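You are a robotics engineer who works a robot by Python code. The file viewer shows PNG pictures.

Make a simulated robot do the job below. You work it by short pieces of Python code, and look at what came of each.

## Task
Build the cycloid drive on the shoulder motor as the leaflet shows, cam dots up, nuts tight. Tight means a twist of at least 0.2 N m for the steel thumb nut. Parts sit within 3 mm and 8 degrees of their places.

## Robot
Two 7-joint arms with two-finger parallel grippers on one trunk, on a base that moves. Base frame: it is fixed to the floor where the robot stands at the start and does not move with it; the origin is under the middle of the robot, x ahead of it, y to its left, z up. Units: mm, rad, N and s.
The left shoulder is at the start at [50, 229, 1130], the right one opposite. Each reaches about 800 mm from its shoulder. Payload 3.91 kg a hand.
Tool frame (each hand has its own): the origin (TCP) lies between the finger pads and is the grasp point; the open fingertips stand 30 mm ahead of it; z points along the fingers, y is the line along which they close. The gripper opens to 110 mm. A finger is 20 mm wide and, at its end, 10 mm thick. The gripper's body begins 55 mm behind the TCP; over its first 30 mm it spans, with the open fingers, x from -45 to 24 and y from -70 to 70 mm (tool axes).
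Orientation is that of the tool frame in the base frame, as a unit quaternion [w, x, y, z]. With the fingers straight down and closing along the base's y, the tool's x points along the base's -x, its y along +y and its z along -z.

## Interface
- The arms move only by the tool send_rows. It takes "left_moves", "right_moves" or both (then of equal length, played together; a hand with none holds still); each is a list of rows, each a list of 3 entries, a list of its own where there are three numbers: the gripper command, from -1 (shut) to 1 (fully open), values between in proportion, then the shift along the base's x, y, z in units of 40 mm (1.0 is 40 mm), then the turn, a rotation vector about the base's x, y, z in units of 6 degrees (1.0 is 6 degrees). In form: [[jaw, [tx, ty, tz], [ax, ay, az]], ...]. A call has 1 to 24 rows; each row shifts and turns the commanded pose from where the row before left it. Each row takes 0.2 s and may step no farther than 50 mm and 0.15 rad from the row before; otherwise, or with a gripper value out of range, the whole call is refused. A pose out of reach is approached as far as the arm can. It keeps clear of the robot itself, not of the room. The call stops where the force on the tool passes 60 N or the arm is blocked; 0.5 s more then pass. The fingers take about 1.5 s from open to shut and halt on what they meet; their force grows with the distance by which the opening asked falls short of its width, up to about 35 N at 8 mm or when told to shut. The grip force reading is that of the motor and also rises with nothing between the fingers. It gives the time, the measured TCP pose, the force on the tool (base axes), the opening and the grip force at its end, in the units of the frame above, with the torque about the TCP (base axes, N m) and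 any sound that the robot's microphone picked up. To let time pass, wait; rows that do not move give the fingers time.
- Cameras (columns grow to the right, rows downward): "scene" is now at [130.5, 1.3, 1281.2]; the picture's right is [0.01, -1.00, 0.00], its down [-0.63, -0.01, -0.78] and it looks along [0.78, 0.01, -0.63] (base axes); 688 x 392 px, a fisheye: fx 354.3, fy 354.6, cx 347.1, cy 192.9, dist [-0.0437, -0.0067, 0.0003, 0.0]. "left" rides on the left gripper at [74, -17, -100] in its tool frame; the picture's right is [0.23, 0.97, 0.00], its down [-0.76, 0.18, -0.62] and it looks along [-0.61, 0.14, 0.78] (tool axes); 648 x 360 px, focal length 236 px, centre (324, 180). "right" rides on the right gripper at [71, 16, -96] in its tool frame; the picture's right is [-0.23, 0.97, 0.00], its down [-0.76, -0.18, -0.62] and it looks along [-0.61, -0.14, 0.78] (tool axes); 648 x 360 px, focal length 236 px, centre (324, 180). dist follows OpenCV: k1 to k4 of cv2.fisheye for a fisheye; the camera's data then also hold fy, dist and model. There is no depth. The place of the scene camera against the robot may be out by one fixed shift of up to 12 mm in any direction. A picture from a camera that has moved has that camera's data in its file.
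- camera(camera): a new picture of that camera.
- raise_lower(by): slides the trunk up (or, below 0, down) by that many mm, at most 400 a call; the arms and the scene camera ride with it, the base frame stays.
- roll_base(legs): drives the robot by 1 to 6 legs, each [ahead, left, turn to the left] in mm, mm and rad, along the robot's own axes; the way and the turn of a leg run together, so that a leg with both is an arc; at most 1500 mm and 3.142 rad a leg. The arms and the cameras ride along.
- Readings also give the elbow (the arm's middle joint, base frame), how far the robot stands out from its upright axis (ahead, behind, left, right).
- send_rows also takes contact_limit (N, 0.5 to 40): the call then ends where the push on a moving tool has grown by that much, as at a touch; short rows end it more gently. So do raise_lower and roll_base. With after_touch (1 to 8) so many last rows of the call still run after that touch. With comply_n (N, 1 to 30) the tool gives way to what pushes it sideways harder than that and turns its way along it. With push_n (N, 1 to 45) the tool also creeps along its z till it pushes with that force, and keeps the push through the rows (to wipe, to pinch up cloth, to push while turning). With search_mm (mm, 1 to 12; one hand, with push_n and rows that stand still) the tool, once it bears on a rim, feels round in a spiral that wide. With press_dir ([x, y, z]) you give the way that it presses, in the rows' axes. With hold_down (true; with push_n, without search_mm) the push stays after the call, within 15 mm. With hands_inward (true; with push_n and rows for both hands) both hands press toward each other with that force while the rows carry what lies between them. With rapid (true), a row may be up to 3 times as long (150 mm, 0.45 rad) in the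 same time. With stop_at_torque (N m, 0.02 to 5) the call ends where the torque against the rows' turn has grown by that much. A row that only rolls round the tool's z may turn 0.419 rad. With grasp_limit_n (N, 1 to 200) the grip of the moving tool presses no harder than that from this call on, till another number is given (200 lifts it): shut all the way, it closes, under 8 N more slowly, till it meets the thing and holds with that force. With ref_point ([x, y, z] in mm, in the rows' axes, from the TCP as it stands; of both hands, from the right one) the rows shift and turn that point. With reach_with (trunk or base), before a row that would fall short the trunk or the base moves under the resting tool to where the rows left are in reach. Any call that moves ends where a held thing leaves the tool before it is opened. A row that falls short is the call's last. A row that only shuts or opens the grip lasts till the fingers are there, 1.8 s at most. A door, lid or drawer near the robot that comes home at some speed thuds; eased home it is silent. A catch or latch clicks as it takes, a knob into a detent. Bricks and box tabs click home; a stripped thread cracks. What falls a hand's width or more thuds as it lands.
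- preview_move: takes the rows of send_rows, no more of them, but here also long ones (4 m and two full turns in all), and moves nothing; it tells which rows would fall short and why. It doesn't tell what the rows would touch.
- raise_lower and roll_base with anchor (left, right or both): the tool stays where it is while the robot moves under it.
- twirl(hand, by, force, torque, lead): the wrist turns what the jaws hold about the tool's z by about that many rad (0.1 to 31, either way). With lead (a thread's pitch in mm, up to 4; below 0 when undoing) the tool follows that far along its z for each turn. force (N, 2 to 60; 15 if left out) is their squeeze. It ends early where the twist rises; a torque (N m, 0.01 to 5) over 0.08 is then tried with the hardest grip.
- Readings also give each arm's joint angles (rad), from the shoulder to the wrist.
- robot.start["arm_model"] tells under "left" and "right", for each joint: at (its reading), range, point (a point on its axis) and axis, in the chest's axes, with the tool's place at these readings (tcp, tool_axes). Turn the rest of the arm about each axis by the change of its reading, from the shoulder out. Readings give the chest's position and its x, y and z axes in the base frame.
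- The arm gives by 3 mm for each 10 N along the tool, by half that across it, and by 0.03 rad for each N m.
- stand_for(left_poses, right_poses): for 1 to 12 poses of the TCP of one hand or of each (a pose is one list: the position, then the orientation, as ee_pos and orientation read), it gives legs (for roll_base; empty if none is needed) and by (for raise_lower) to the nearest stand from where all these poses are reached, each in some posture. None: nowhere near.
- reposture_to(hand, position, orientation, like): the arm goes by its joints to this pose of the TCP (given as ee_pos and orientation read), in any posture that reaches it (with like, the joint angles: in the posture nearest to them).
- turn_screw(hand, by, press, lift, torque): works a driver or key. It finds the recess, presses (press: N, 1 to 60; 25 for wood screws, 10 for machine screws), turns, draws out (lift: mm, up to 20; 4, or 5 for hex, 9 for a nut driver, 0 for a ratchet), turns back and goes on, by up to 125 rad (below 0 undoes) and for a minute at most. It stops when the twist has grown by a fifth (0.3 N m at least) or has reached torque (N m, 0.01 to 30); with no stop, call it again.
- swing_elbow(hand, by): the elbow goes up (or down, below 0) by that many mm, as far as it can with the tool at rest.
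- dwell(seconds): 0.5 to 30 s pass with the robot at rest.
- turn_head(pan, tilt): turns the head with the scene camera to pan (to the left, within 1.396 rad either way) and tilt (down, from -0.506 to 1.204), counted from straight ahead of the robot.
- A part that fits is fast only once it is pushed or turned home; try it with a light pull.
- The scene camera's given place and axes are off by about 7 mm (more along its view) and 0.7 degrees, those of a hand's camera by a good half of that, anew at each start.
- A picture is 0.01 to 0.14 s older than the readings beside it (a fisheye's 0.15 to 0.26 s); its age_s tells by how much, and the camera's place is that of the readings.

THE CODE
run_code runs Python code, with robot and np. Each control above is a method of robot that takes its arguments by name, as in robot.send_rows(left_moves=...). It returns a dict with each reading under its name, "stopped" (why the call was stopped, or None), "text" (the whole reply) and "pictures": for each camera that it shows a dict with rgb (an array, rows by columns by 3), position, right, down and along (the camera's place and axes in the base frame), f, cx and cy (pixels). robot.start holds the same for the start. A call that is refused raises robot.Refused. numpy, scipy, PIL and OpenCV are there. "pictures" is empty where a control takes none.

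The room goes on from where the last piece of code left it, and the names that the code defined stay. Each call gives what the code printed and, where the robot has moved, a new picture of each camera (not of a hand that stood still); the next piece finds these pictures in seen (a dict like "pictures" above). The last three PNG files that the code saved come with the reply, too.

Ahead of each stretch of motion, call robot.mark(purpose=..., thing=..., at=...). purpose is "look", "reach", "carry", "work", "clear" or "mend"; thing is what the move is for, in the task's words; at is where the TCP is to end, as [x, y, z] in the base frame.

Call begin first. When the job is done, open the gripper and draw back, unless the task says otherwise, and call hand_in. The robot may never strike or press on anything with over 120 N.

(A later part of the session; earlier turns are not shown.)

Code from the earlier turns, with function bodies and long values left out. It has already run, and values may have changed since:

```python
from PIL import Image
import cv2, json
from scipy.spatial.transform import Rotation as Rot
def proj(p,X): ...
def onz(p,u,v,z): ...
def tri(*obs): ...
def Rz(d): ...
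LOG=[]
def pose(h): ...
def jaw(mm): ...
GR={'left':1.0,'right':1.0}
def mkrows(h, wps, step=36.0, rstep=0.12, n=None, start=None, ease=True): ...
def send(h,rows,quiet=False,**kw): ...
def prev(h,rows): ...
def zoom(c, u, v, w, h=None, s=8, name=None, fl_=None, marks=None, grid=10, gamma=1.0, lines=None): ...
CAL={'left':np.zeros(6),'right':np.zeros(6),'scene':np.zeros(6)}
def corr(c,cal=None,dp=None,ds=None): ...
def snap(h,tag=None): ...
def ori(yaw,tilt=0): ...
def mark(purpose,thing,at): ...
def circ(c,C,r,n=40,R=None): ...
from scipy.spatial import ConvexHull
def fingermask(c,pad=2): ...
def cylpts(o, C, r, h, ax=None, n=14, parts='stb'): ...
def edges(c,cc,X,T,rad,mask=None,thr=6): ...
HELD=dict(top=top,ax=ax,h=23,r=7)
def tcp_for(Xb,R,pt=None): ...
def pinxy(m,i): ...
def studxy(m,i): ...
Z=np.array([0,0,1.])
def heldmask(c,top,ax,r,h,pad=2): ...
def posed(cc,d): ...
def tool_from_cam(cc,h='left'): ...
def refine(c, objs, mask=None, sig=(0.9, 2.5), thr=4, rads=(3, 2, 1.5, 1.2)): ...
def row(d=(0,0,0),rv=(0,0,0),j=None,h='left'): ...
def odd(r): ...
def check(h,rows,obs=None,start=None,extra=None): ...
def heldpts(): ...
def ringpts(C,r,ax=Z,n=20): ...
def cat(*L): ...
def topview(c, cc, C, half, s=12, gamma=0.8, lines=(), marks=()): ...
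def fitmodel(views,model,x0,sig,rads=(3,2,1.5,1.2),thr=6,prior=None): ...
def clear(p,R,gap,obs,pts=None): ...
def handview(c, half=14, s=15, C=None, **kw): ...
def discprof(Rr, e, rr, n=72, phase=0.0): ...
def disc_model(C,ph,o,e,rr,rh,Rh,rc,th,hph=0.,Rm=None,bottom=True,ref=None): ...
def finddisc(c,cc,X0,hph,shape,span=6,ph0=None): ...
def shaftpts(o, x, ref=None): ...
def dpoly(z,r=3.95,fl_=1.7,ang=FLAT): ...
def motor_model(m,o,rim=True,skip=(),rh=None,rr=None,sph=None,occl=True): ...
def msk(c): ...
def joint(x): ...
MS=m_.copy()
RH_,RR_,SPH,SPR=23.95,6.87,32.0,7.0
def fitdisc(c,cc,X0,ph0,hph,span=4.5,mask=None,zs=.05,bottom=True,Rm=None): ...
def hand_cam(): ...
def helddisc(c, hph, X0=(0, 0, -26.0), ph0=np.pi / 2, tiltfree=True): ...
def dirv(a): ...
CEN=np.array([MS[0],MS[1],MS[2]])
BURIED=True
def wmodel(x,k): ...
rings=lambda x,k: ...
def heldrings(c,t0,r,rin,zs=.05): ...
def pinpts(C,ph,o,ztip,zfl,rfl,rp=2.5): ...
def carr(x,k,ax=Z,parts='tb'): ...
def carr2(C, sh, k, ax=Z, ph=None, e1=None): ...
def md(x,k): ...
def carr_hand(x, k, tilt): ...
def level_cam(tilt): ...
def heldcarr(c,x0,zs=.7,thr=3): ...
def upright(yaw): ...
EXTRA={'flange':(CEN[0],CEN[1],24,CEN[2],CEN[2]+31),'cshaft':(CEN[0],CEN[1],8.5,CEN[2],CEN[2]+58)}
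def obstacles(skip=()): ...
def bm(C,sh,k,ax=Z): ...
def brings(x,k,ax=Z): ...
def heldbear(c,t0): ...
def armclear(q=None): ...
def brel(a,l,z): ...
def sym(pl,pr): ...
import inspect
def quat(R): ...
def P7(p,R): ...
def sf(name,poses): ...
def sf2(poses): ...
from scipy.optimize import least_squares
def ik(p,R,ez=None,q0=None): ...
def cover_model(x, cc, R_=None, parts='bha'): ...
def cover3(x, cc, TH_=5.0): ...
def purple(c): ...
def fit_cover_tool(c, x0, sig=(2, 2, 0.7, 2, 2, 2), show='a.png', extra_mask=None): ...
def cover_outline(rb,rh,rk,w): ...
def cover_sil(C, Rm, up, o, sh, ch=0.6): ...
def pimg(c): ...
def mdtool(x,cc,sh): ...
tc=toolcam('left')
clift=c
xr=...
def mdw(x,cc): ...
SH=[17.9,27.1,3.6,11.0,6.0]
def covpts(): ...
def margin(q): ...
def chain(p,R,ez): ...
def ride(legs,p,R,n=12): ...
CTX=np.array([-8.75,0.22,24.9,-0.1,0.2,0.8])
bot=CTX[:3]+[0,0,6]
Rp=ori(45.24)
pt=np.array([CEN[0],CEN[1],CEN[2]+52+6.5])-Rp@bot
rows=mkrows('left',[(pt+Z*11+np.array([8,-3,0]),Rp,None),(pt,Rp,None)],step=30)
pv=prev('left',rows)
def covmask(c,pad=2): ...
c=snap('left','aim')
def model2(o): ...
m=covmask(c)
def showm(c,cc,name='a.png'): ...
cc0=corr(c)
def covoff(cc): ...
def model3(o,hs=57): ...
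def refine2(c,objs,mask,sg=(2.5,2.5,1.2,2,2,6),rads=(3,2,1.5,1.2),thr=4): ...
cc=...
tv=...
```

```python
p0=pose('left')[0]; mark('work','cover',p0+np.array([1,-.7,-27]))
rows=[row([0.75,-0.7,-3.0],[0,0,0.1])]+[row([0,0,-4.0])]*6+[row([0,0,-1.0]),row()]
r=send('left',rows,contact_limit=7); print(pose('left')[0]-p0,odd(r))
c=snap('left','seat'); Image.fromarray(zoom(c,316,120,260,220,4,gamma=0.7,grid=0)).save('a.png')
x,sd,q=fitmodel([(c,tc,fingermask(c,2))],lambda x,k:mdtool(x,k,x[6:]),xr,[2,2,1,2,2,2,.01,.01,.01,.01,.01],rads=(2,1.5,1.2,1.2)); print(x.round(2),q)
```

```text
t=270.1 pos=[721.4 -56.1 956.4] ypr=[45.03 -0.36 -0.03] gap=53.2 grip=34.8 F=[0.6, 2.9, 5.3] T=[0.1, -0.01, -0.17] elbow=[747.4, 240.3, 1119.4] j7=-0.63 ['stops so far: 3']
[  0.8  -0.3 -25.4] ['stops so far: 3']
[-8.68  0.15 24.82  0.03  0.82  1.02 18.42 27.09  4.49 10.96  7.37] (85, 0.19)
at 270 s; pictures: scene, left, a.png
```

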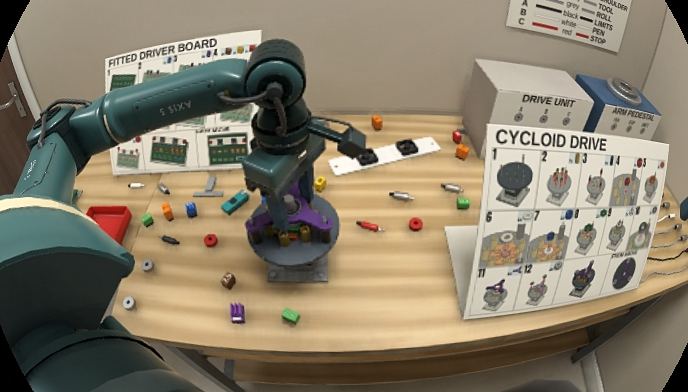

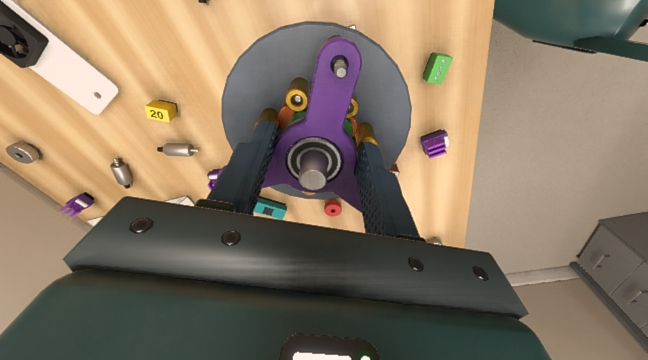

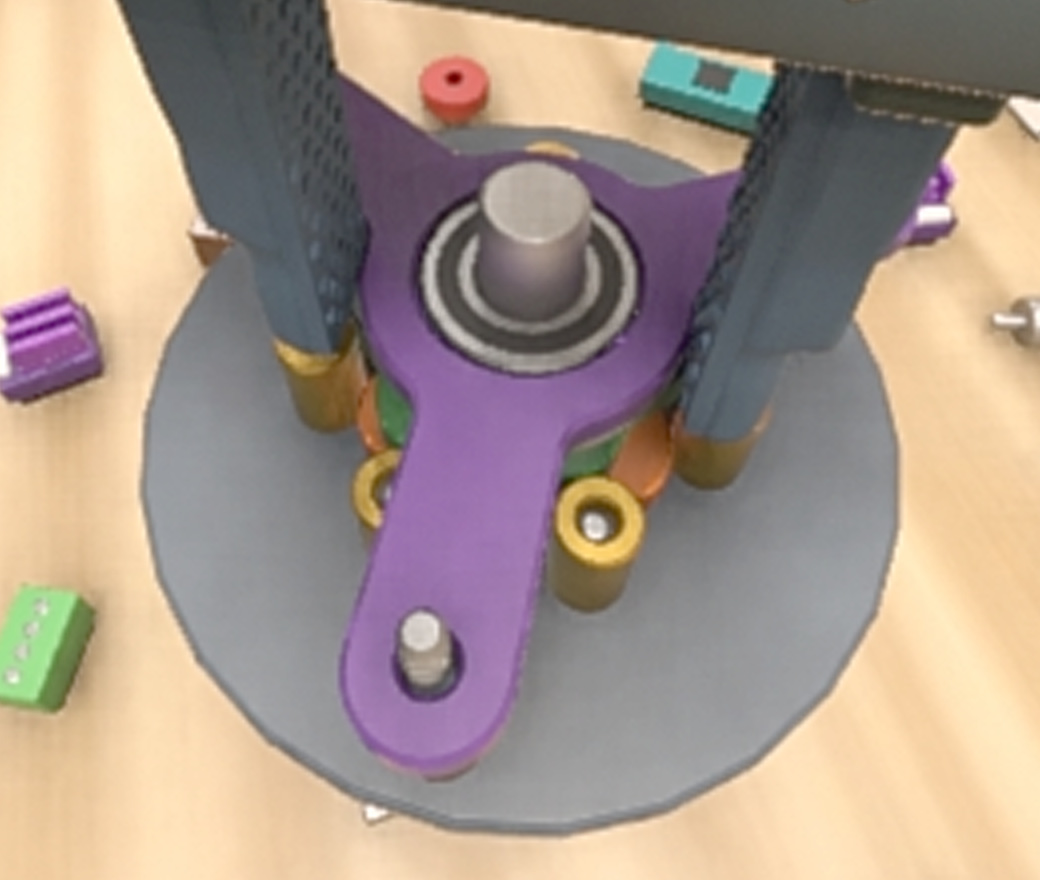

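```python
r=send('left',[row([0,0.2,-1.5],[0,0,-0.1]),row([0,0,-1.5]),row(),row()],contact_limit=12); print(pose('left')[0]-p0,odd(r))
c=snap('left','seat'); Image.fromarray(zoom(c,316,120,260,220,4,gamma=0.7,grid=0)).save('a.png')
x,sd,q=fitmodel([(c,tc,fingermask(c,2))],lambda x,k:mdtool(x,k,x[6:]),xr,[2,2,1,2,2,2,.01,.01,.01,.01,.01],rads=(2,1.5,1.2,1.2)); print(x.round(2),q)
m=covmask(c); cc=refine2(c,model3,m,(2.5,2.5,1.2,1,1,6)); covoff(cc)
s=snap('scene'); Image.fromarray(zoom(s,292,228,120,100,9,gamma=0.7,grid=0)).save('b.png')
```

```text
t=271.1 pos=[721.4 -56.1 956.4] ypr=[45.03 -0.51  0.04] gap=53.2 grip=35.1 F=[0.3, 1.3, 12.0] T=[0.2, -0.01, -0.11] elbow=[747.4, 240.3, 1119.4] j7=-0.63 ['stops so far: 3']
[  0.8  -0.3 -25.4] ['stops so far: 3']
[-8.75  0.17 24.97  0.05  0.82  0.95 18.42 27.09  4.49 10.96  7.37] (87, 0.2)
pose shift [ 0.23  1.9   0.03  0.3  -1.74 -1.24] n 69 med 0.3262012181833267
centre offset [-0.15 -0.04 17.97] arm dir 225.0704539044176 lean [-0.07  0.37]
  hole 0 [-0.03 -0.17 17.76]
  hole 1 [-0.32 -0.09 18.36]
  hole 2 [-0.11  0.12 17.81]
at 271 s; pictures: scene, a.png, b.png
```

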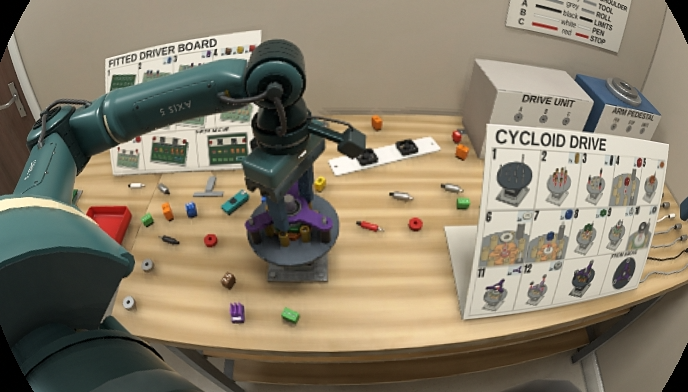

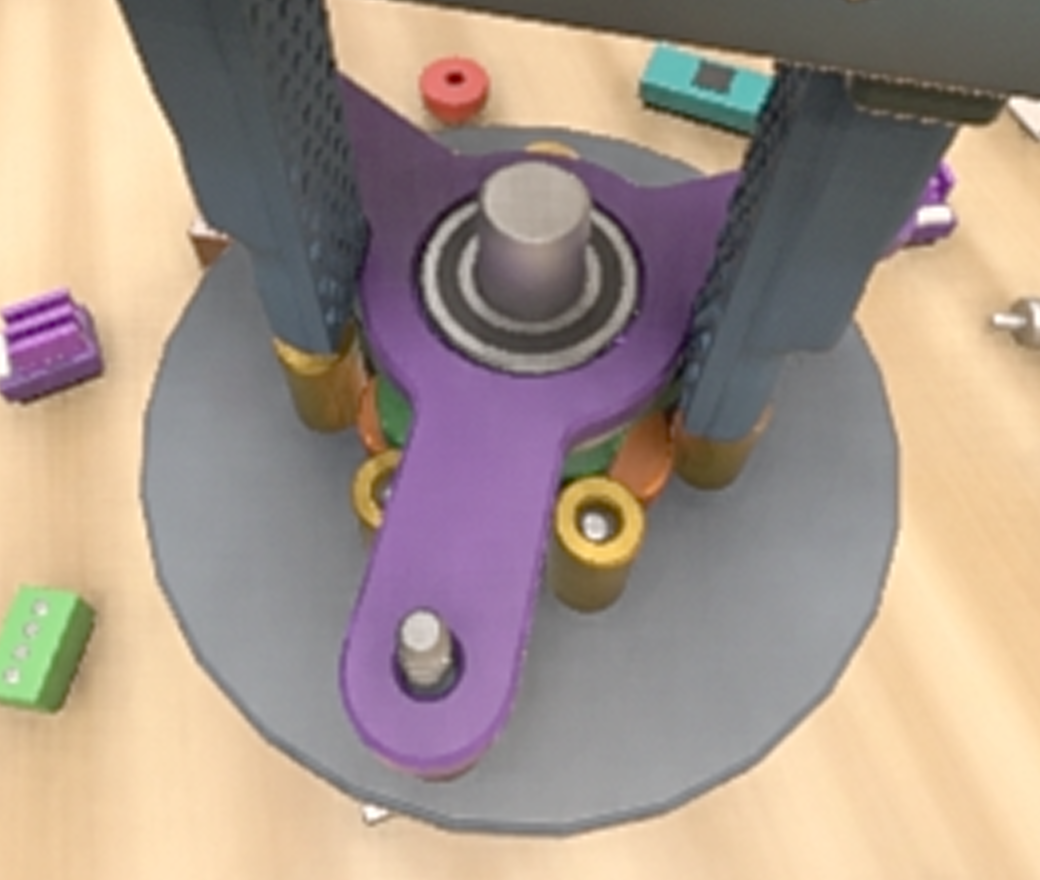

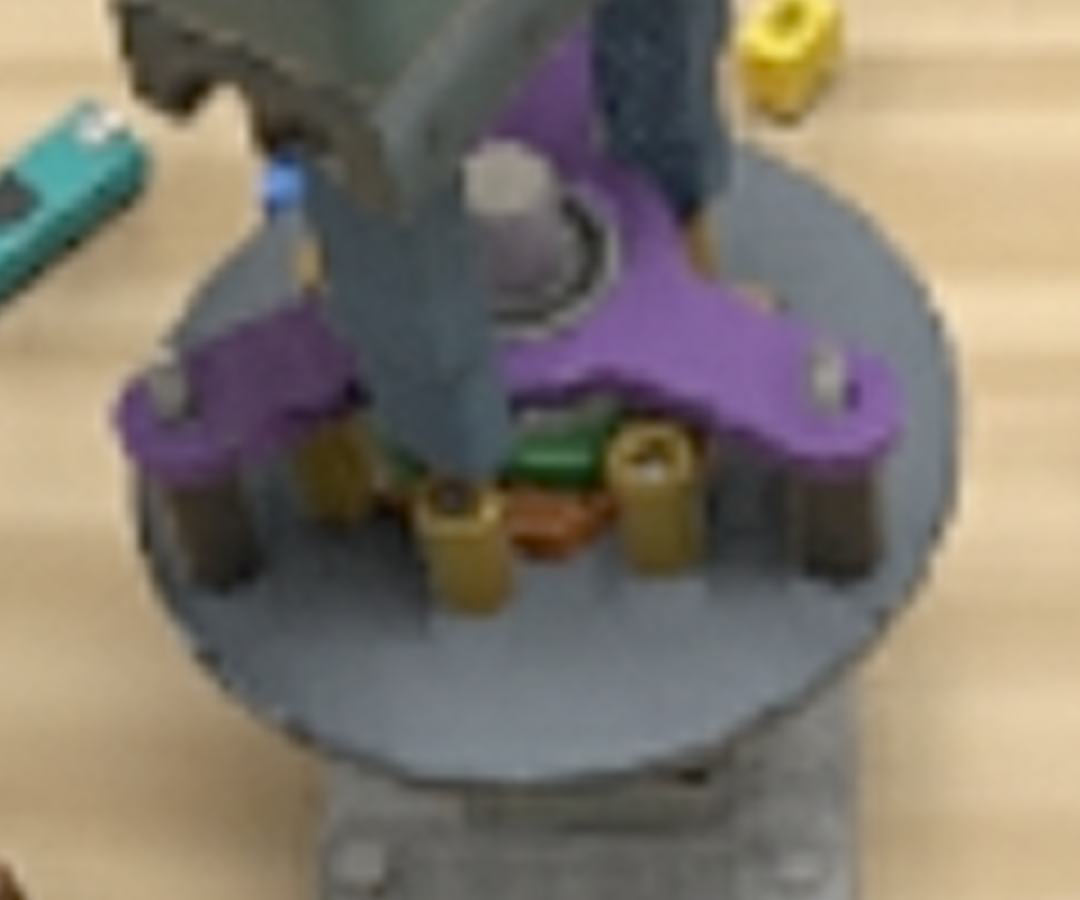

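```python
sc=corr(s)
for nm,X in(('nut1',[695,276,808]),('nut2',[772,238,808]),('nut3',[1078,-182,808])): print(nm,proj(sc,X)[0].round(1))
ims=[zoom(s,*proj(sc,X)[0],60,60,8,gamma=.8,grid=0,lines=[circ(sc,X,12)]) for X in([695,276,808],[772,238,808])]
cr_=[L for L in LOG if L['tag']=='ride'][-1]; ccr=corr(cr_)
ims.append(zoom(cr_,*proj(ccr,[772,238,808])[0],60,60,8,gamma=.8,grid=0,lines=[circ(ccr,[772,238,808],12)]))
Image.fromarray(np.hstack(ims)).save('a.png')
EXTRA['cover']=(CEN[0],CEN[1],27.3,CEN[2]+32,CEN[2]+40)
R=ori(40); X2=np.array([772,238,808.]); g=np.array([772,238,831.7]); p,_=pose('left')
oldj=GR['left']; GR['left']=jaw(62)
rows=mkrows('left',[(p+Z*34,None,jaw(62)),(p+np.array([15,70,42]),None,jaw(38)),(np.array([765,190,935]),R,None),(g+Z*30,R,None)],step=38); GR['left']=oldj
print(check('left',rows,obstacles(('cover',))),prev('left',rows),clear(g,R,38,obstacles()))
```

```text
nut1 [128.  303.3]
nut2 [146.5 265.2]
nut3 [323.4 126.1]
rows 12 min clearance (8.1, 'cshaft') at row 1.0 wrist dist 295 349
8.1 every row is in reach (123.0, 'plate')
at 271 s; pictures: scene, a.png
```

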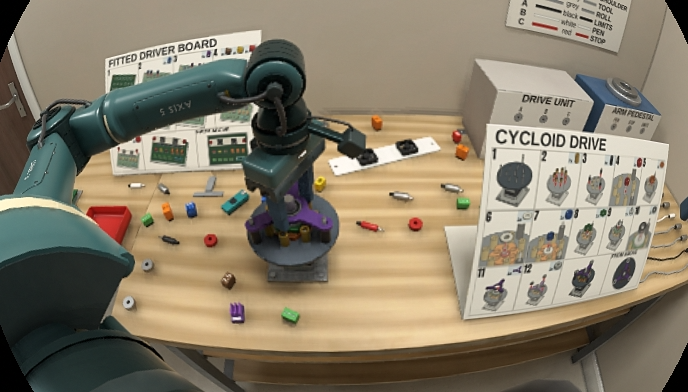

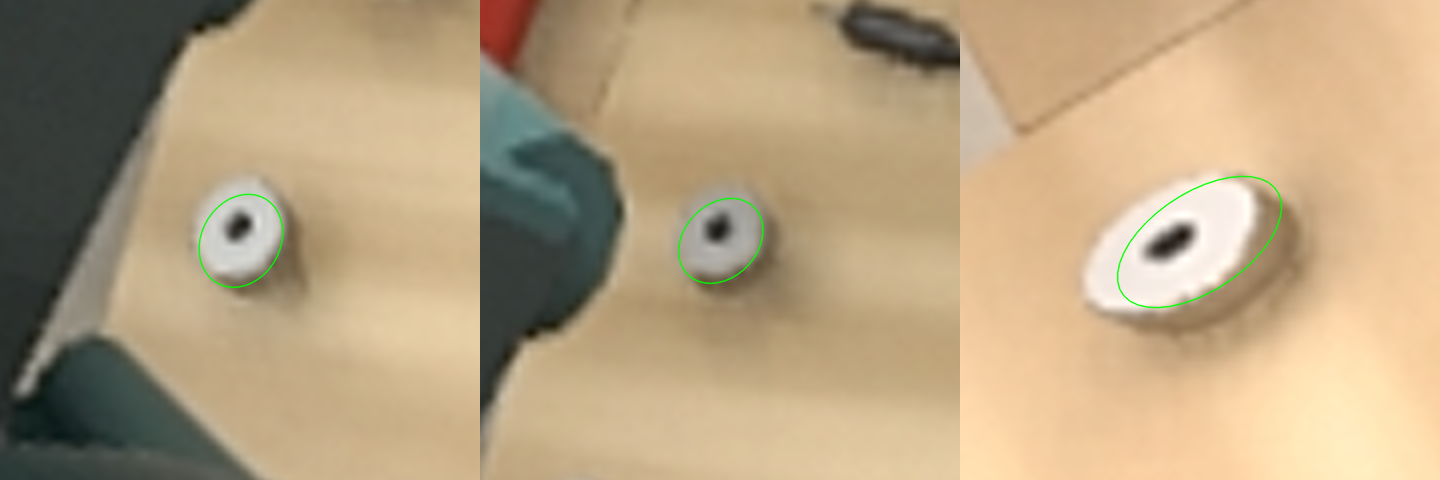

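```python
mark('clear','cover',p+Z*40); r=send('left',[row([0,0,4]),row(j=jaw(62))])
g=np.array([774.5,240,831.7]); p,_=pose('left')
rows=mkrows('left',[(p+Z*36,None,jaw(62)),(p+np.array([15,70,44]),None,jaw(38)),(np.array([765,190,935]),R,None),(g+Z*30,R,None)],step=38)
mark('reach','steel thumb nut',g); r=send('left',rows)
c=snap('left','hover'); cc=corr(c); u_,v_=proj(cc,[774.5,240,810])[0]
Image.fromarray(zoom(c,u_,v_,70,70,12,gamma=0.9,grid=0,lines=[circ(cc,[774.5,240,810],12)])).save('a.png')
s=snap('scene'); Image.fromarray(zoom(s,292,228,120,100,9,gamma=0.7,grid=0)).save('b.png')
```

```text
t=272.0 pos=[721.  -55.1 954.2] ypr=[45.18  0.04 -0.11] gap=61.8 grip=0.0 F=[0.2, 1.1, 0.5] T=[0.0, 0.01, 0.01] elbow=[745.1, 243.7, 1116.4] j7=-0.632 ['stops so far: 3']
t=275.5 pos=[774.6 239.2 862.8] ypr=[40.13 -0.19  0.18] gap=37.8 grip=0.0 F=[0.3, 0.1, 0.4] T=[-0.02, -0.01, 0.01] elbow=[589.5, 414.0, 1211.3] j7=-1.6 ['stops so far: 3']
at 276 s; pictures: scene, left, a.png, b.png
```

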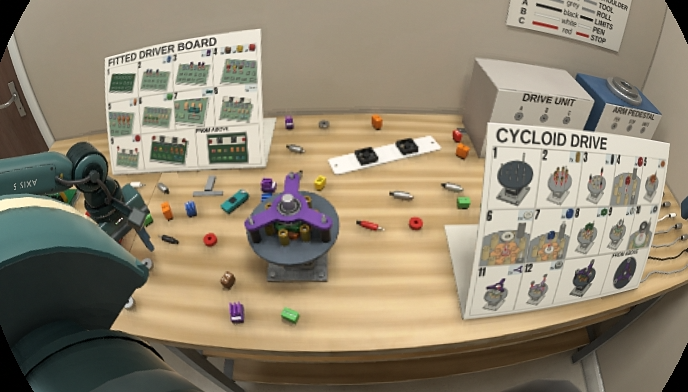

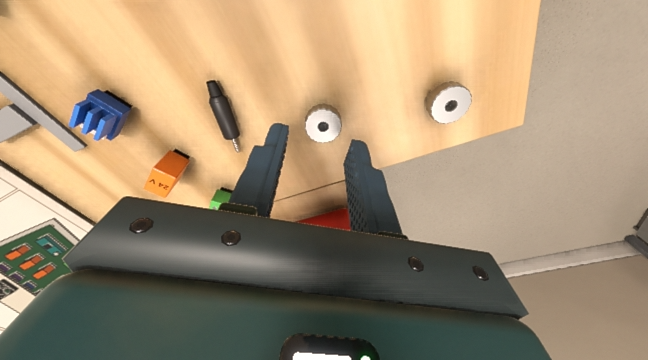

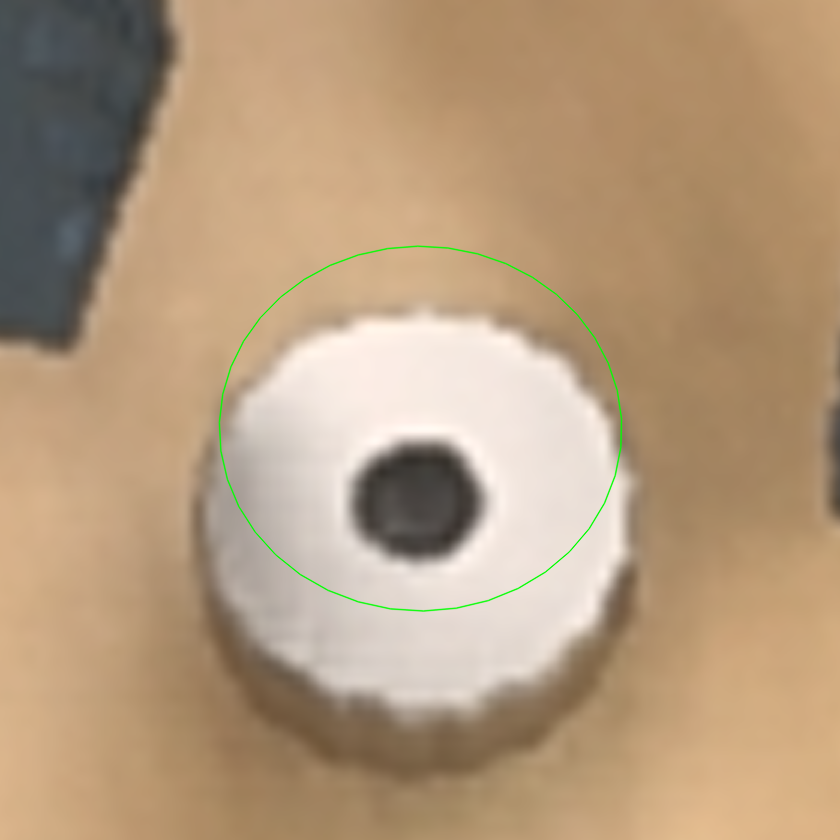

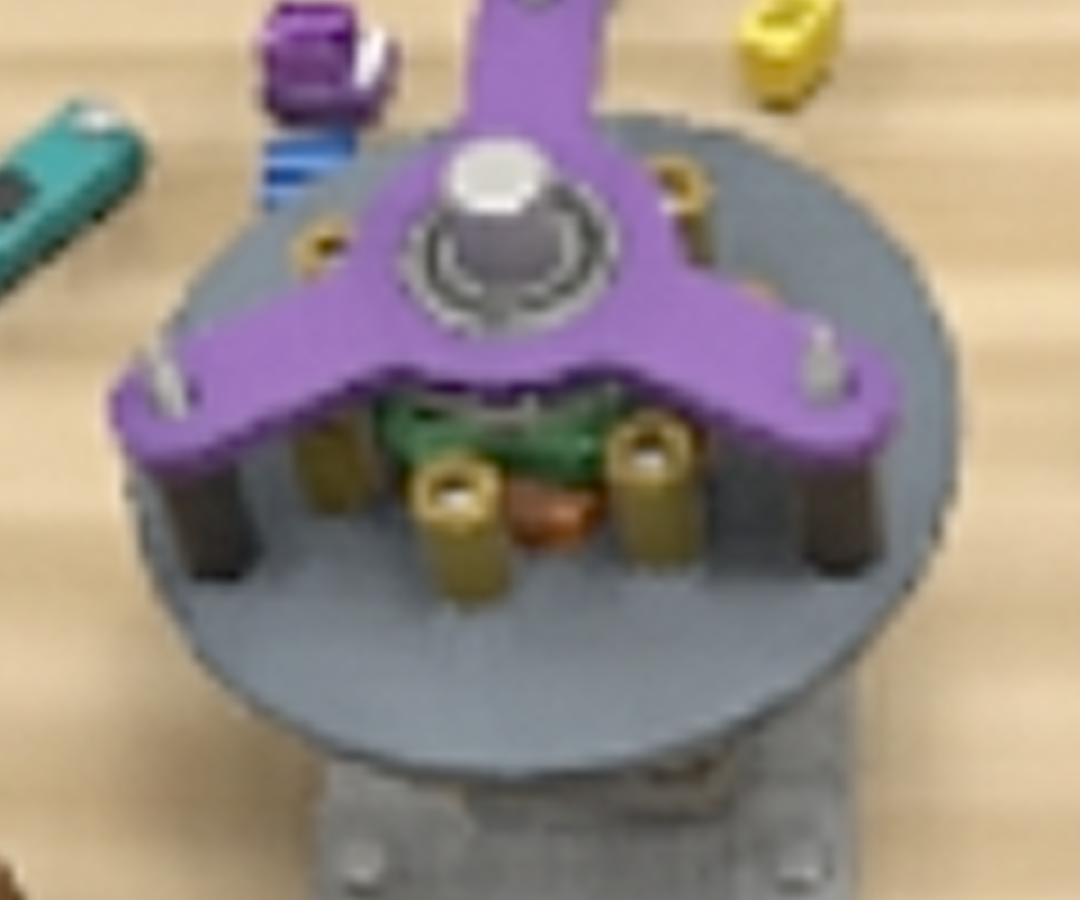

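```python
cn=c
def darkc(c,u,v,rad=5):
    a=c['rgb'].astype(float).mean(2); u0,v0=int(round(u)),int(round(v)); sub=a[v0-rad:v0+rad+1,u0-rad:u0+rad+1]
    w=np.clip((sub.max()+sub.min())/2+20-sub,0,None); yy,xx=np.mgrid[-rad:rad+1,-rad:rad+1]; return u0+(w*xx).sum()/w.sum(),v0+(w*yy).sum()/w.sum()
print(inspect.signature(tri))
h2=darkc(c,323,127,7); h1=darkc(c,451,106,8); r2=darkc(cr_,568,118,4); r1=darkc(cr_,645,78,2); print(h2,h1,r2,r1)
def tri2(obs):
    A=np.zeros((3,3)); b_=np.zeros(3)
    for k,(u,v) in obs:
        o=np.array(k['position']); d=onz(k,u,v,800)-o; d/=np.linalg.norm(d); M=np.eye(3)-np.outer(d,d); A+=M; b_+=M@o
    X=np.linalg.solve(A,b_); return X,[np.round(proj(k,X)[0]-q,2) for k,q in obs]
print(tri2([(cc,h2),(ccr,r2)]))
def nutmd(x,k):  # x: cx,cy,ztop,r,h,rin
    return cat(cylpts(k['position'],np.array(x[:3]),x[3],x[4],parts='tTb'),ringpts(np.array(x[:3]),x[5],n=14))
for nm,hh in(('nut2',h2),('nut1',h1)):
    X=onz(cc,*hh,810); x,sd,q=fitmodel([(c,cc,fingermask(c,1))],nutmd,[*X,12.5,10,3.8],[2,2,.01,1,3,1],rads=(2.5,2,1.5,1.2)); print(nm,x.round(2),sd.round(2),q)
    if nm=='nut2': xn2=x
    else: xn1=x
Image.fromarray(np.hstack([zoom(c,*proj(cc,x[:3])[0],60,60,12,gamma=1,grid=0,marks=proj(cc,nutmd(x,cc)[0])) for x in(xn2,xn1)])).save('a.png')
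L0=LOG[0]; Image.fromarray(seen['right']['rgb'] if 'right' in seen else L0['rgb']).save('b.png')
```

```text
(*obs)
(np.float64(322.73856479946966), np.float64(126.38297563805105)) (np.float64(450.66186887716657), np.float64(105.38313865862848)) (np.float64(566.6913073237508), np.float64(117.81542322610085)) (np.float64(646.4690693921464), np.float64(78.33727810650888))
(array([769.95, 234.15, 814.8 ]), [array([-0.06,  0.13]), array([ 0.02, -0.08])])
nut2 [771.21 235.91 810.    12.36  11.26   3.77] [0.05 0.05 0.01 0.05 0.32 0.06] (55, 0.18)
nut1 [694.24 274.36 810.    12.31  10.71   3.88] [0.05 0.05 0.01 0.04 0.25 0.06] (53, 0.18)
at 276 s; pictures: a.png, b.png
```

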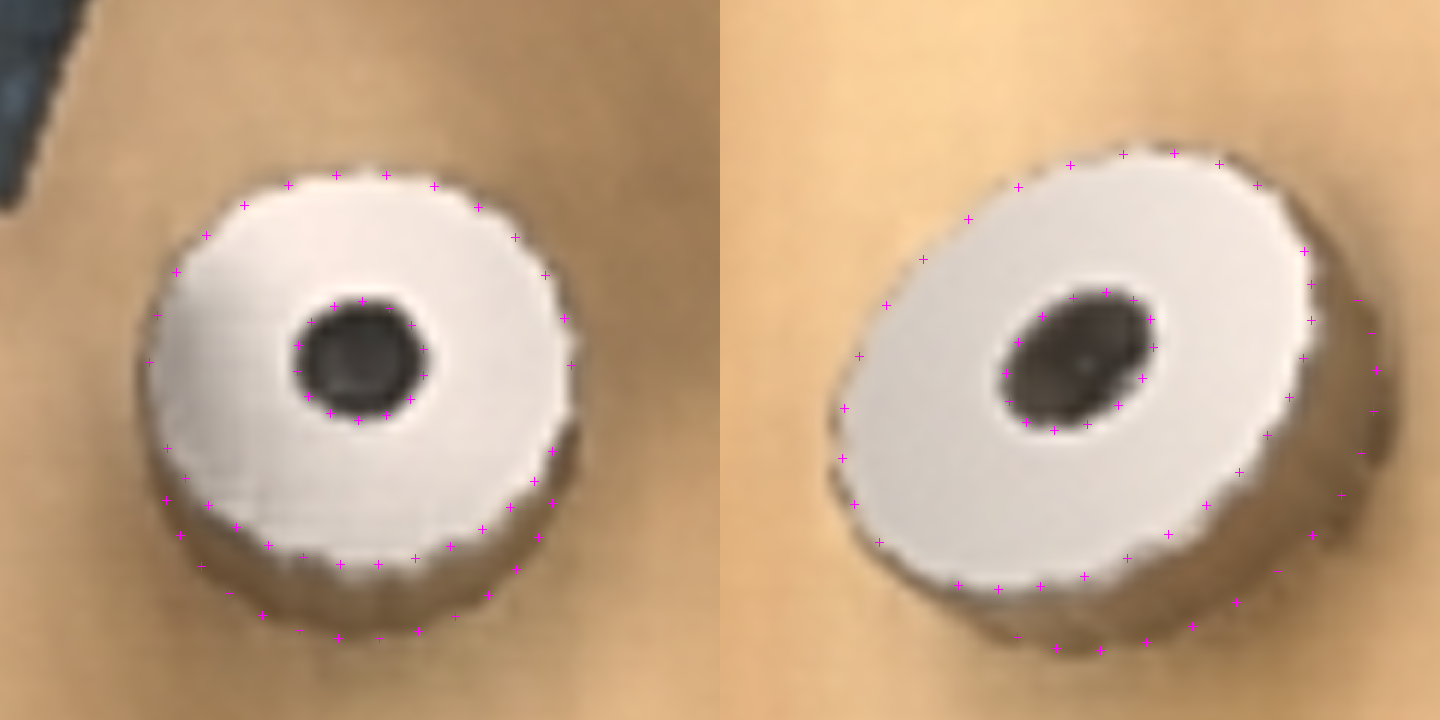

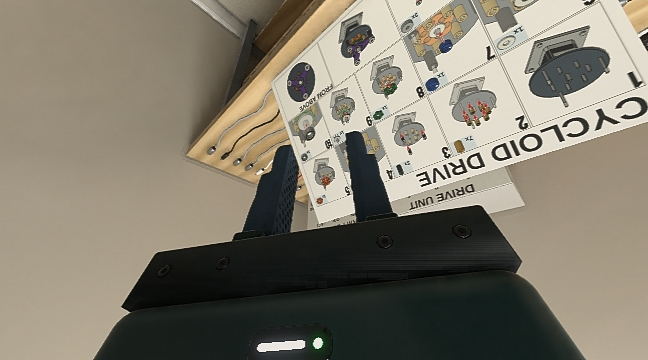

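```python
cand=[]
for i,L in enumerate(LOG):
    k=corr(L) if L['hand'] in CAL else L
    for nm,X in(('n2',[769.9,234.2,812]),('n1',[694.5,272,812]),('n3',[1075,-181.5,812])):
        d=np.array(X)-k['position']
        if d@k['along']<30: continue
        u_,v_=proj(k,X)[0]; H,W=L['rgb'].shape[:2]
        if 12<u_<W-12 and 12<v_<H-12 and fingermask(L,3)[int(v_),int(u_)]==0:
            el=np.degrees(np.arctan2(-d[2],np.hypot(d[0],d[1]))); px=np.linalg.norm(proj(k,np.array(X)+[0,0,10])[0]-[u_,v_]); cand.append((round(px,1),i,nm,round(el),u_,v_,X))
cand.sort(key=lambda t:-t[0]); print([t[:4] for t in cand[:14]])
ims=[]
for t in cand[:8]:
    L=LOG[t[1]]; ims.append(zoom(L,t[4],t[5],44,44,8,gamma=.9,grid=0))
Image.fromarray(np.vstack([np.hstack(ims[:4]),np.hstack(ims[4:8])])).save('a.png')
Image.fromarray(LOG[0]['rgb']).resize((1296,720),Image.LANCZOS).save('b.png')
```

```text
[(np.float64(14.6), 52, 'n3', 33), (np.float64(14.5), 73, 'n3', 20), (np.float64(12.8), 83, 'n1', 39), (np.float64(12.5), 72, 'n3', 23), (np.float64(12.5), 82, 'n1', 39), (np.float64(12.1), 78, 'n2', 17), (np.float64(12.0), 95, 'n2', 41), (np.float64(11.9), 74, 'n2', 40), (np.float64(11.9), 97, 'n2', 41), (np.float64(11.5), 43, 'n3', 45), (np.float64(11.1), 37, 'n2', 58), (np.float64(10.7), 27, 'n2', 35), (np.float64(10.3), 77, 'n2', 21), (np.float64(10.1), 62, 'n1', 35)]
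at 276 s; pictures: a.png, b.png
```

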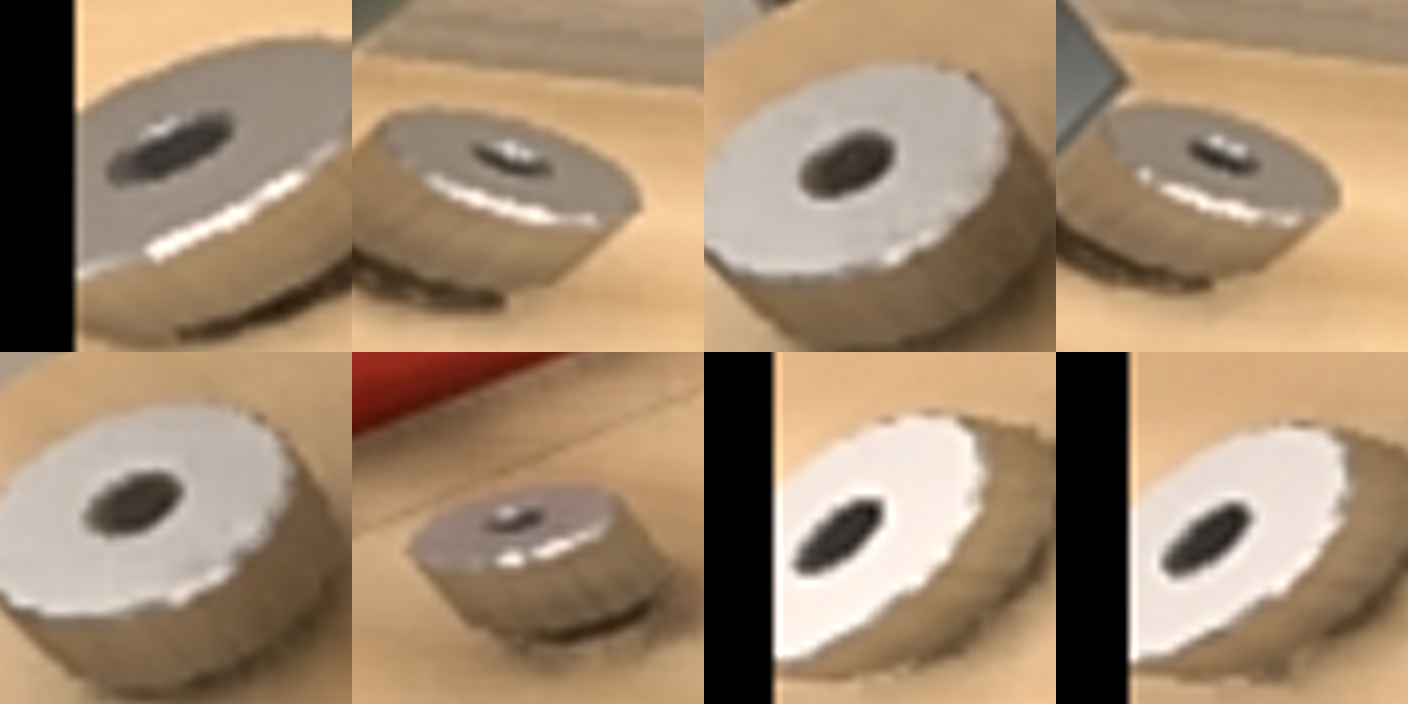

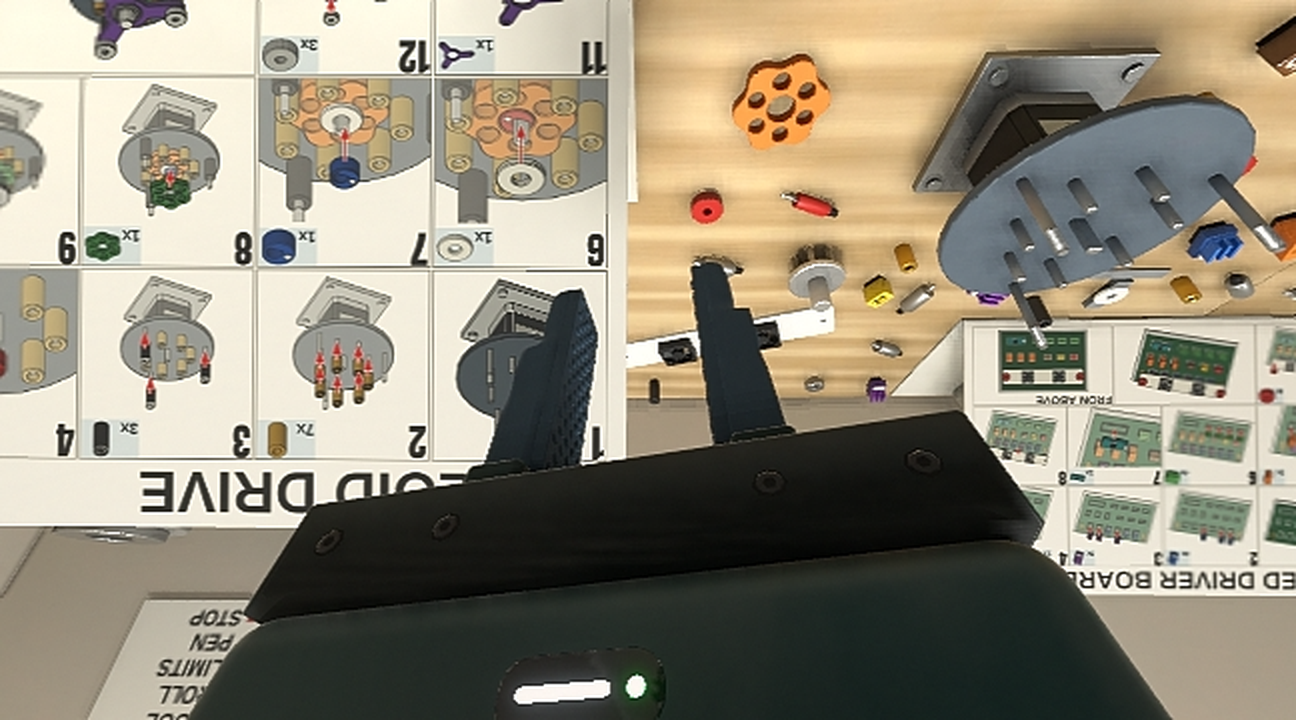

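```python
def topmd(x,k): return cat(cylpts(k['position'],np.array(x[:3]),x[3],10,parts='tT'),ringpts(np.array(x[:3]),x[4],n=12))
for nm,X0 in(('n2',[769.9,234.2,814]),('n1',[694.5,272,814])):
    V=[]
    for t in cand:
        L=LOG[t[1]]
        if t[2]==nm and L['hand']=='left' and L['stand']==3 and t[0]>4: V.append((L,corr(L),fingermask(L,2)))
    x,sd,q=fitmodel(V,topmd,[*X0,12,3.7],[4,4,4,1,1],rads=(5,3,2,1.5)); print(nm,len(V),x.round(2),sd.round(2),q)
V=[(L,corr(L),fingermask(L,2)) for L in LOG if L['hand']=='left' and L['stand']==6 and L['tag'] in('ride','hover')]
x,sd,q=fitmodel(V,topmd,[769.9,234.2,814.5,12,3.7],[4,4,4,1,1],rads=(3,2,1.5)); print('now',len(V),x.round(2),sd.round(2),q)
```

```text
n2 17 [770.79 239.65 810.81  12.39   3.55] [0.07 0.13 0.11 0.03 0.04] (504, 0.43)
n1 8 [693.42 272.62 813.48  12.08   3.52] [0.06 0.17 0.14 0.04 0.05] (257, 0.35)
now 2 [769.87 234.11 814.7   12.     3.62] [0.05 0.09 0.15 0.04 0.06] (80, 0.15)
at 276 s; pictures: none, as the robot has not moved
```

```python
NZ=813.8; NR=12.05
def takenut(c,X,step=16):
    cc=corr(c); x,sd,q=fitmodel([(c,cc,fingermask(c,1))],nutmd,[X[0],X[1],NZ,NR,10.5,3.65],[3,3,.01,.2,1,.2],rads=(5,3,2,1.5,1.2)); print('nut',x.round(2),q)
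    im=zoom(c,*proj(cc,x[:3])[0],60,60,8,gamma=1,grid=0,marks=proj(cc,nutmd(x,cc)[0]))
    if q[0]<40 or q[1]>0.35: Image.fromarray(im).save('a.png'); raise RuntimeError('bad fit')
    p,Rt=tool_from_cam(cc); g=x[:3]-Rt[:,2]*19.7; d=g-p; p0,_=pose('left'); print('shift',d)
    send('left',mkrows('left',[(p0+d*[1,1,0.4],None,None),(p0+d,None,None)],step=step)+[row(),row(j=-1)])
    im2=nutheld(); Image.fromarray(np.hstack([im,im2])).save('a.png')
def nutheld(z0=19.7):
    c1=snap('left','held')
    def md(x,k): return cat(cylpts(k['position'],np.array(x[:3]),x[3],10.5,-Z,parts='tTb'),ringpts(np.array(x[:3]),x[4],n=14))
    x,sd,q=fitmodel([(c1,tc,fingermask(c1,1))],md,[0,0,z0,NR,3.65],[2,1,.3,.1,.2],rads=(3,2,1.5,1.2)); print('held top',x.round(2),sd.round(2),q)
    HELD.update(top=x[:3],bot=x[:3]+Z*14,ax=-Z,h=14,r=NR)
    return zoom(c1,*proj(tc,x[:3])[0],60,60,8,gamma=1,grid=0,marks=proj(tc,md(x,tc)[0]))
takenut(cn,[770.2,234.5])
```

```text
nut [770.13 234.51 813.8   11.95   1.1    3.68] (56, 0.17)
shift [ -5.67  -1.39 -28.87]
t=277.2 pos=[769.  237.  832.5] ypr=[40.13 -0.23  0.28] gap=24.9 grip=35.2 F=[0.7, 0.1, 0.9] T=[0.01, 0.0, -0.02] elbow=[604.1, 407.5, 1203.5] j7=-1.55 ['stops so far: 3']
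held top [-1.39  0.14 19.55 12.12  3.74] [0.18 0.06 0.28 0.05 0.05] (51, 0.16)
at 277 s; pictures: scene, left, a.png
```

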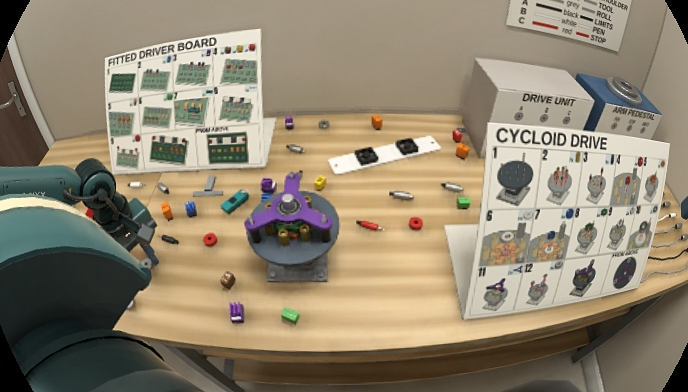

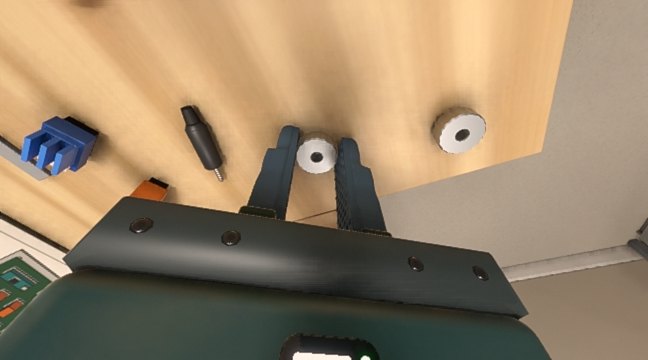

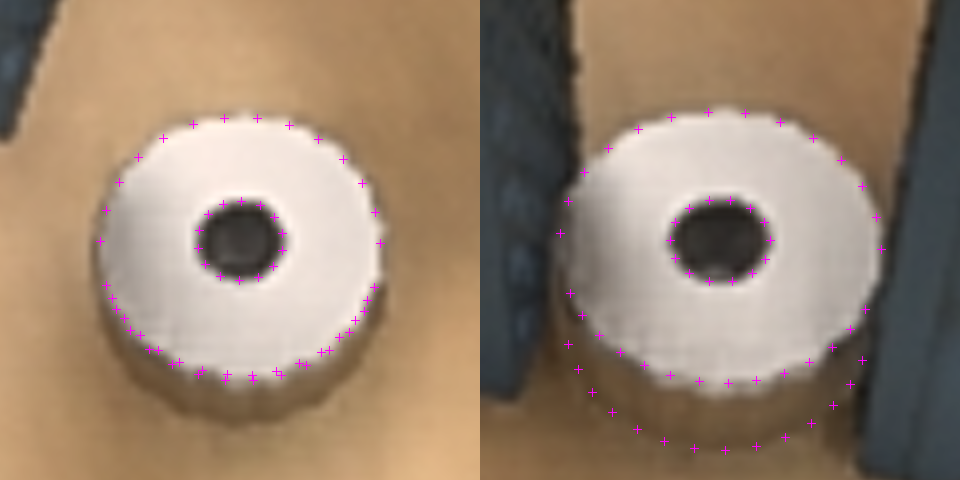

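```python
ch=LOG[-1]; V=[(L,corr(L),fingermask(L,2)) for L in (cn,ch)]
x,sd,q=fitmodel(V,topmd,[694.5,272,814,12,3.7],[4,4,4,1,1],rads=(3,2,1.5,1.2)); print('nut1',x.round(2),sd.round(2),q); N1=x[:3].copy()
V=[(L,corr(L),fingermask(L,2)) for L in (cn,ch,cr_)]
x,sd,q=fitmodel(V,topmd,[770,234.4,814,12,3.7],[4,4,4,1,1],rads=(3,2,1.5,1.2)); print('nut2',x.round(2),sd.round(2),q)
p,Rt=tool_from_cam(corr(ch)); print(p)
def md(x,k): return cat(cylpts(k['position'],np.array(x[:3]),x[3],10.5,-Z,parts='tT'),ringpts(np.array(x[:3]),x[4],n=14))
for z0 in(17.5,18,18.5,19):
    x,sd,q=fitmodel([(ch,tc,fingermask(ch,1))],md,[-1,0,z0,NR,3.65],[2,1,.01,.5,.3],rads=(2,1.5,1.2)); print(x.round(2),q)
```

```text
nut1 [697.64 264.49 825.48  11.06   3.45] [0.1  0.3  0.42 0.05 0.05] (75, 0.19)
nut2 [769.88 234.1  814.82  12.     3.56] [0.05 0.09 0.14 0.04 0.06] (92, 0.18)
[769.56 235.89 832.81]
[-0.14 -0.07 17.5  11.89  3.69] (39, 0.13)
[-0.45 -0.03 18.   11.95  3.69] (39, 0.09)
[-0.77  0.03 18.5  12.    3.7 ] (39, 0.14)
[-1.08  0.08 19.   12.05  3.73] (39, 0.15)
at 277 s; pictures: none, as the robot has not moved
```

```python
NZ=814.7; NR=12.0
HELD.update(top=np.array([-0.62,0,18.3]),bot=np.array([-0.62,0,33.3]),ax=-Z,h=15,r=12.7)
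CZ=CEN[2]+39.6
def model4(o,c=None,cc=None,nuts=()):
    L=[ringpts(CEN,71.2,n=60)]
    for i in range(1,8): L.append(ringpts(pinxy(MS,i)+Z*RH_,RR_-.3,n=10))
    X,T=cat(*L); s_=(CZ-3-X[:,2])/(o[2]-X[:,2]); Q=(X+(o-X)*s_[:,None]-CEN)[:,:2]; hid=np.linalg.norm(Q,axis=1)<31
    for k in range(3):
        e=dirv(105.24+120*k)[:2]; t=np.clip(Q@e,0,59); hid|=np.linalg.norm(Q-t[:,None]*e,axis=1)<14.5
    A=(X[~hid],T[~hid])
    X,T=cover_sil(np.array([CEN[0],CEN[1],CZ]),Rz(105.24),Z,o,[17.9,27.1,3.6,11.0,6.8]); rr=np.linalg.norm((X-CEN)[:,:2],axis=1)
    dh=np.min([np.linalg.norm((X-studxy(MS,i))[:,:2],axis=1) for i in range(3)],0); keep=(rr>20)&(dh>6)
    for i in nuts: keep&=np.linalg.norm((X-studxy(MS,i))[:,:2],axis=1)>24
    return cat(A,(X[keep],T[keep]),*[ringpts(studxy(MS,i)+Z*52,2.5,n=8) for i in range(3) if i not in nuts])
NUTS=[]
def aimnut(i):
    c=snap('left','aim'); m=heldmask(c,HELD['top'],HELD['ax'],HELD['r'],HELD['h'])
    for j in NUTS:
        k=corr(c); q=np.r_[circ(k,studxy(MS,j)+Z*40,15),circ(k,studxy(MS,j)+Z*56,15)]; cv2.fillConvexPoly(m,np.round(q[ConvexHull(q).vertices]).astype(np.int32),1)
    cc=refine2(c,lambda o:model4(o,nuts=NUTS),m,(2.5,2.5,1.2,1.5,1.5,5),rads=(4,3,2,1.5,1.2)); p,R=tool_from_cam(cc)
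    d=studxy(MS,i)+Z*52-(p+R@HELD['bot']); print('offset',d.round(2),'lean',np.degrees(R[:2,2]).round(2))
    Image.fromarray(zoom(c,320,140,280,200,4,gamma=.75,grid=0,marks=refine.E,lines=[circ(tc,HELD['top'],12),(circ(cc,studxy(MS,i)+Z*52,2.8),(255,255,0))])).save('a.png'); aimnut.c=c; aimnut.cc=cc
    return d
def carrynut(i,yaw,via,step=36):
    Rp=ori(yaw); tg=studxy(MS,i)+Z*(52+5.5); pt=tcp_for(tg,Rp)
    rows=mkrows('left',via+[(pt,Rp,None)],step=step); pv=prev('left',rows[:24]); ok=check('left',rows,obstacles(),extra=heldpts()); print(pv)
    if ok<4 or 'every row' not in pv: raise RuntimeError('clearance')
    mark('carry','steel thumb nut',pt-Z*8); send('left',rows); return aimnut(i)
p,_=pose('left'); S2=studxy(MS,2)
d=carrynut(2,50,[(p+np.array([-5,-15,70]),None,None),(np.array([735,110,985]),None,None),(np.array([690,-20,1000]),ori(48),None),(np.array([S2[0],S2[1]+4,994]),ori(50),None)])
```

```text
rows 14 min clearance (5.0, 's2') at row 13.5 wrist dist 272 350
every row is in reach
t=280.5 pos=[686.  -94.3 982.6] ypr=[50.05  0.15 -0.06] gap=24.9 grip=35.0 F=[-0.8, -0.1, 0.0] T=[0.02, 0.02, -0.03] elbow=[758.2, 194.1, 1115.6] j7=-0.384 ['stops so far: 3']
pose shift [ 0.02  1.28  0.38  0.56 -1.53  0.38] n 59 med 0.23289448433006438
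offset [-1.34  1.41 -6.04] lean [ 0.05 -0.04]
at 280 s; pictures: scene, left, a.png
```

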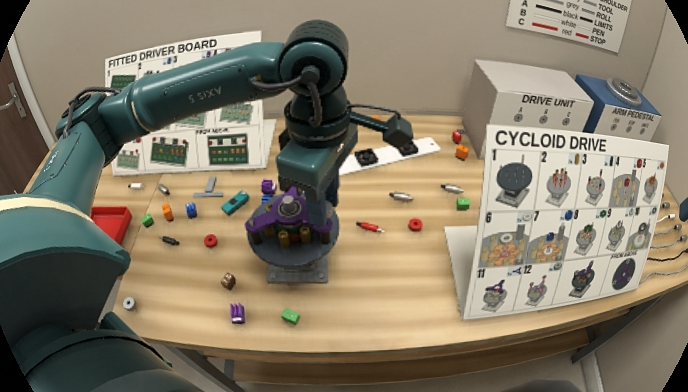

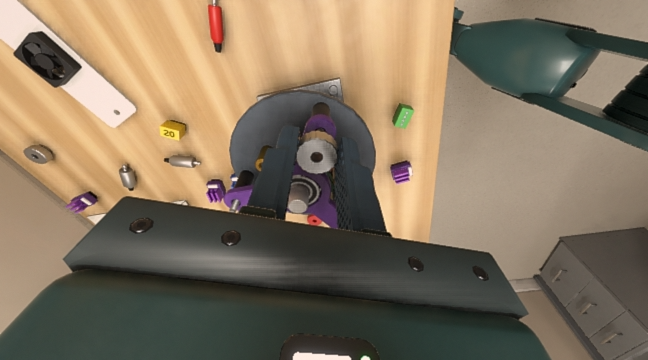

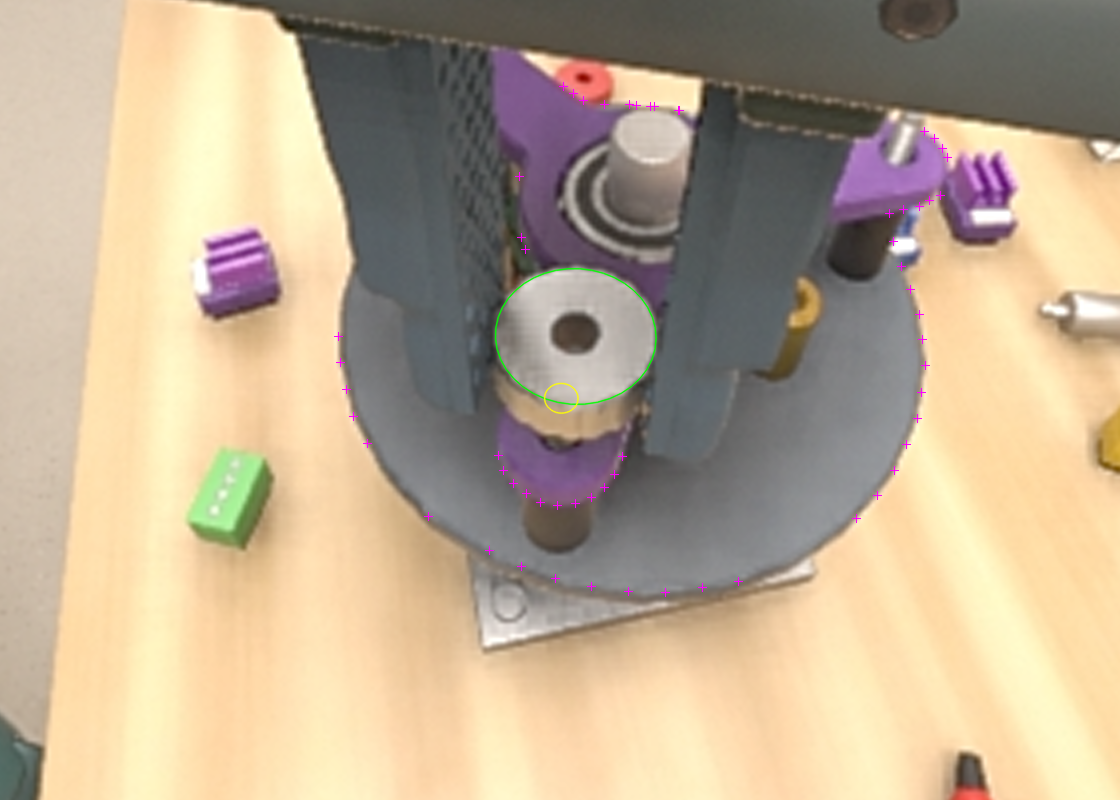

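```python
pa=pose('left')[0]; tgt=pa+d; mark('work','steel thumb nut',tgt-Z*10)
r=send('left',[row([-1.2,1.1,-2.5]),row([0,0,-1.5])],contact_limit=5); print('left to go',tgt-pose('left')[0])
d=aimnut(2)
```

```text
t=281.2 pos=[685.3 -92.5 978.5] ypr=[49.95  0.2  -0.16] gap=24.9 grip=34.7 F=[0.0, -0.1, -0.9] T=[0.03, -0.02, -0.03] elbow=[756.3, 193.5, 1113.4] j7=-0.38 ['stops so far: 3']
left to go [-0.64 -0.39 -1.94]
pose shift [ 0.69  1.69 -0.41  0.09 -0.78 -2.34] n 55 med 0.29375374973995966
offset [ 0.03  0.17 -1.56] lean [ 0.06 -0.12]
at 281 s; pictures: scene, left, a.png
```

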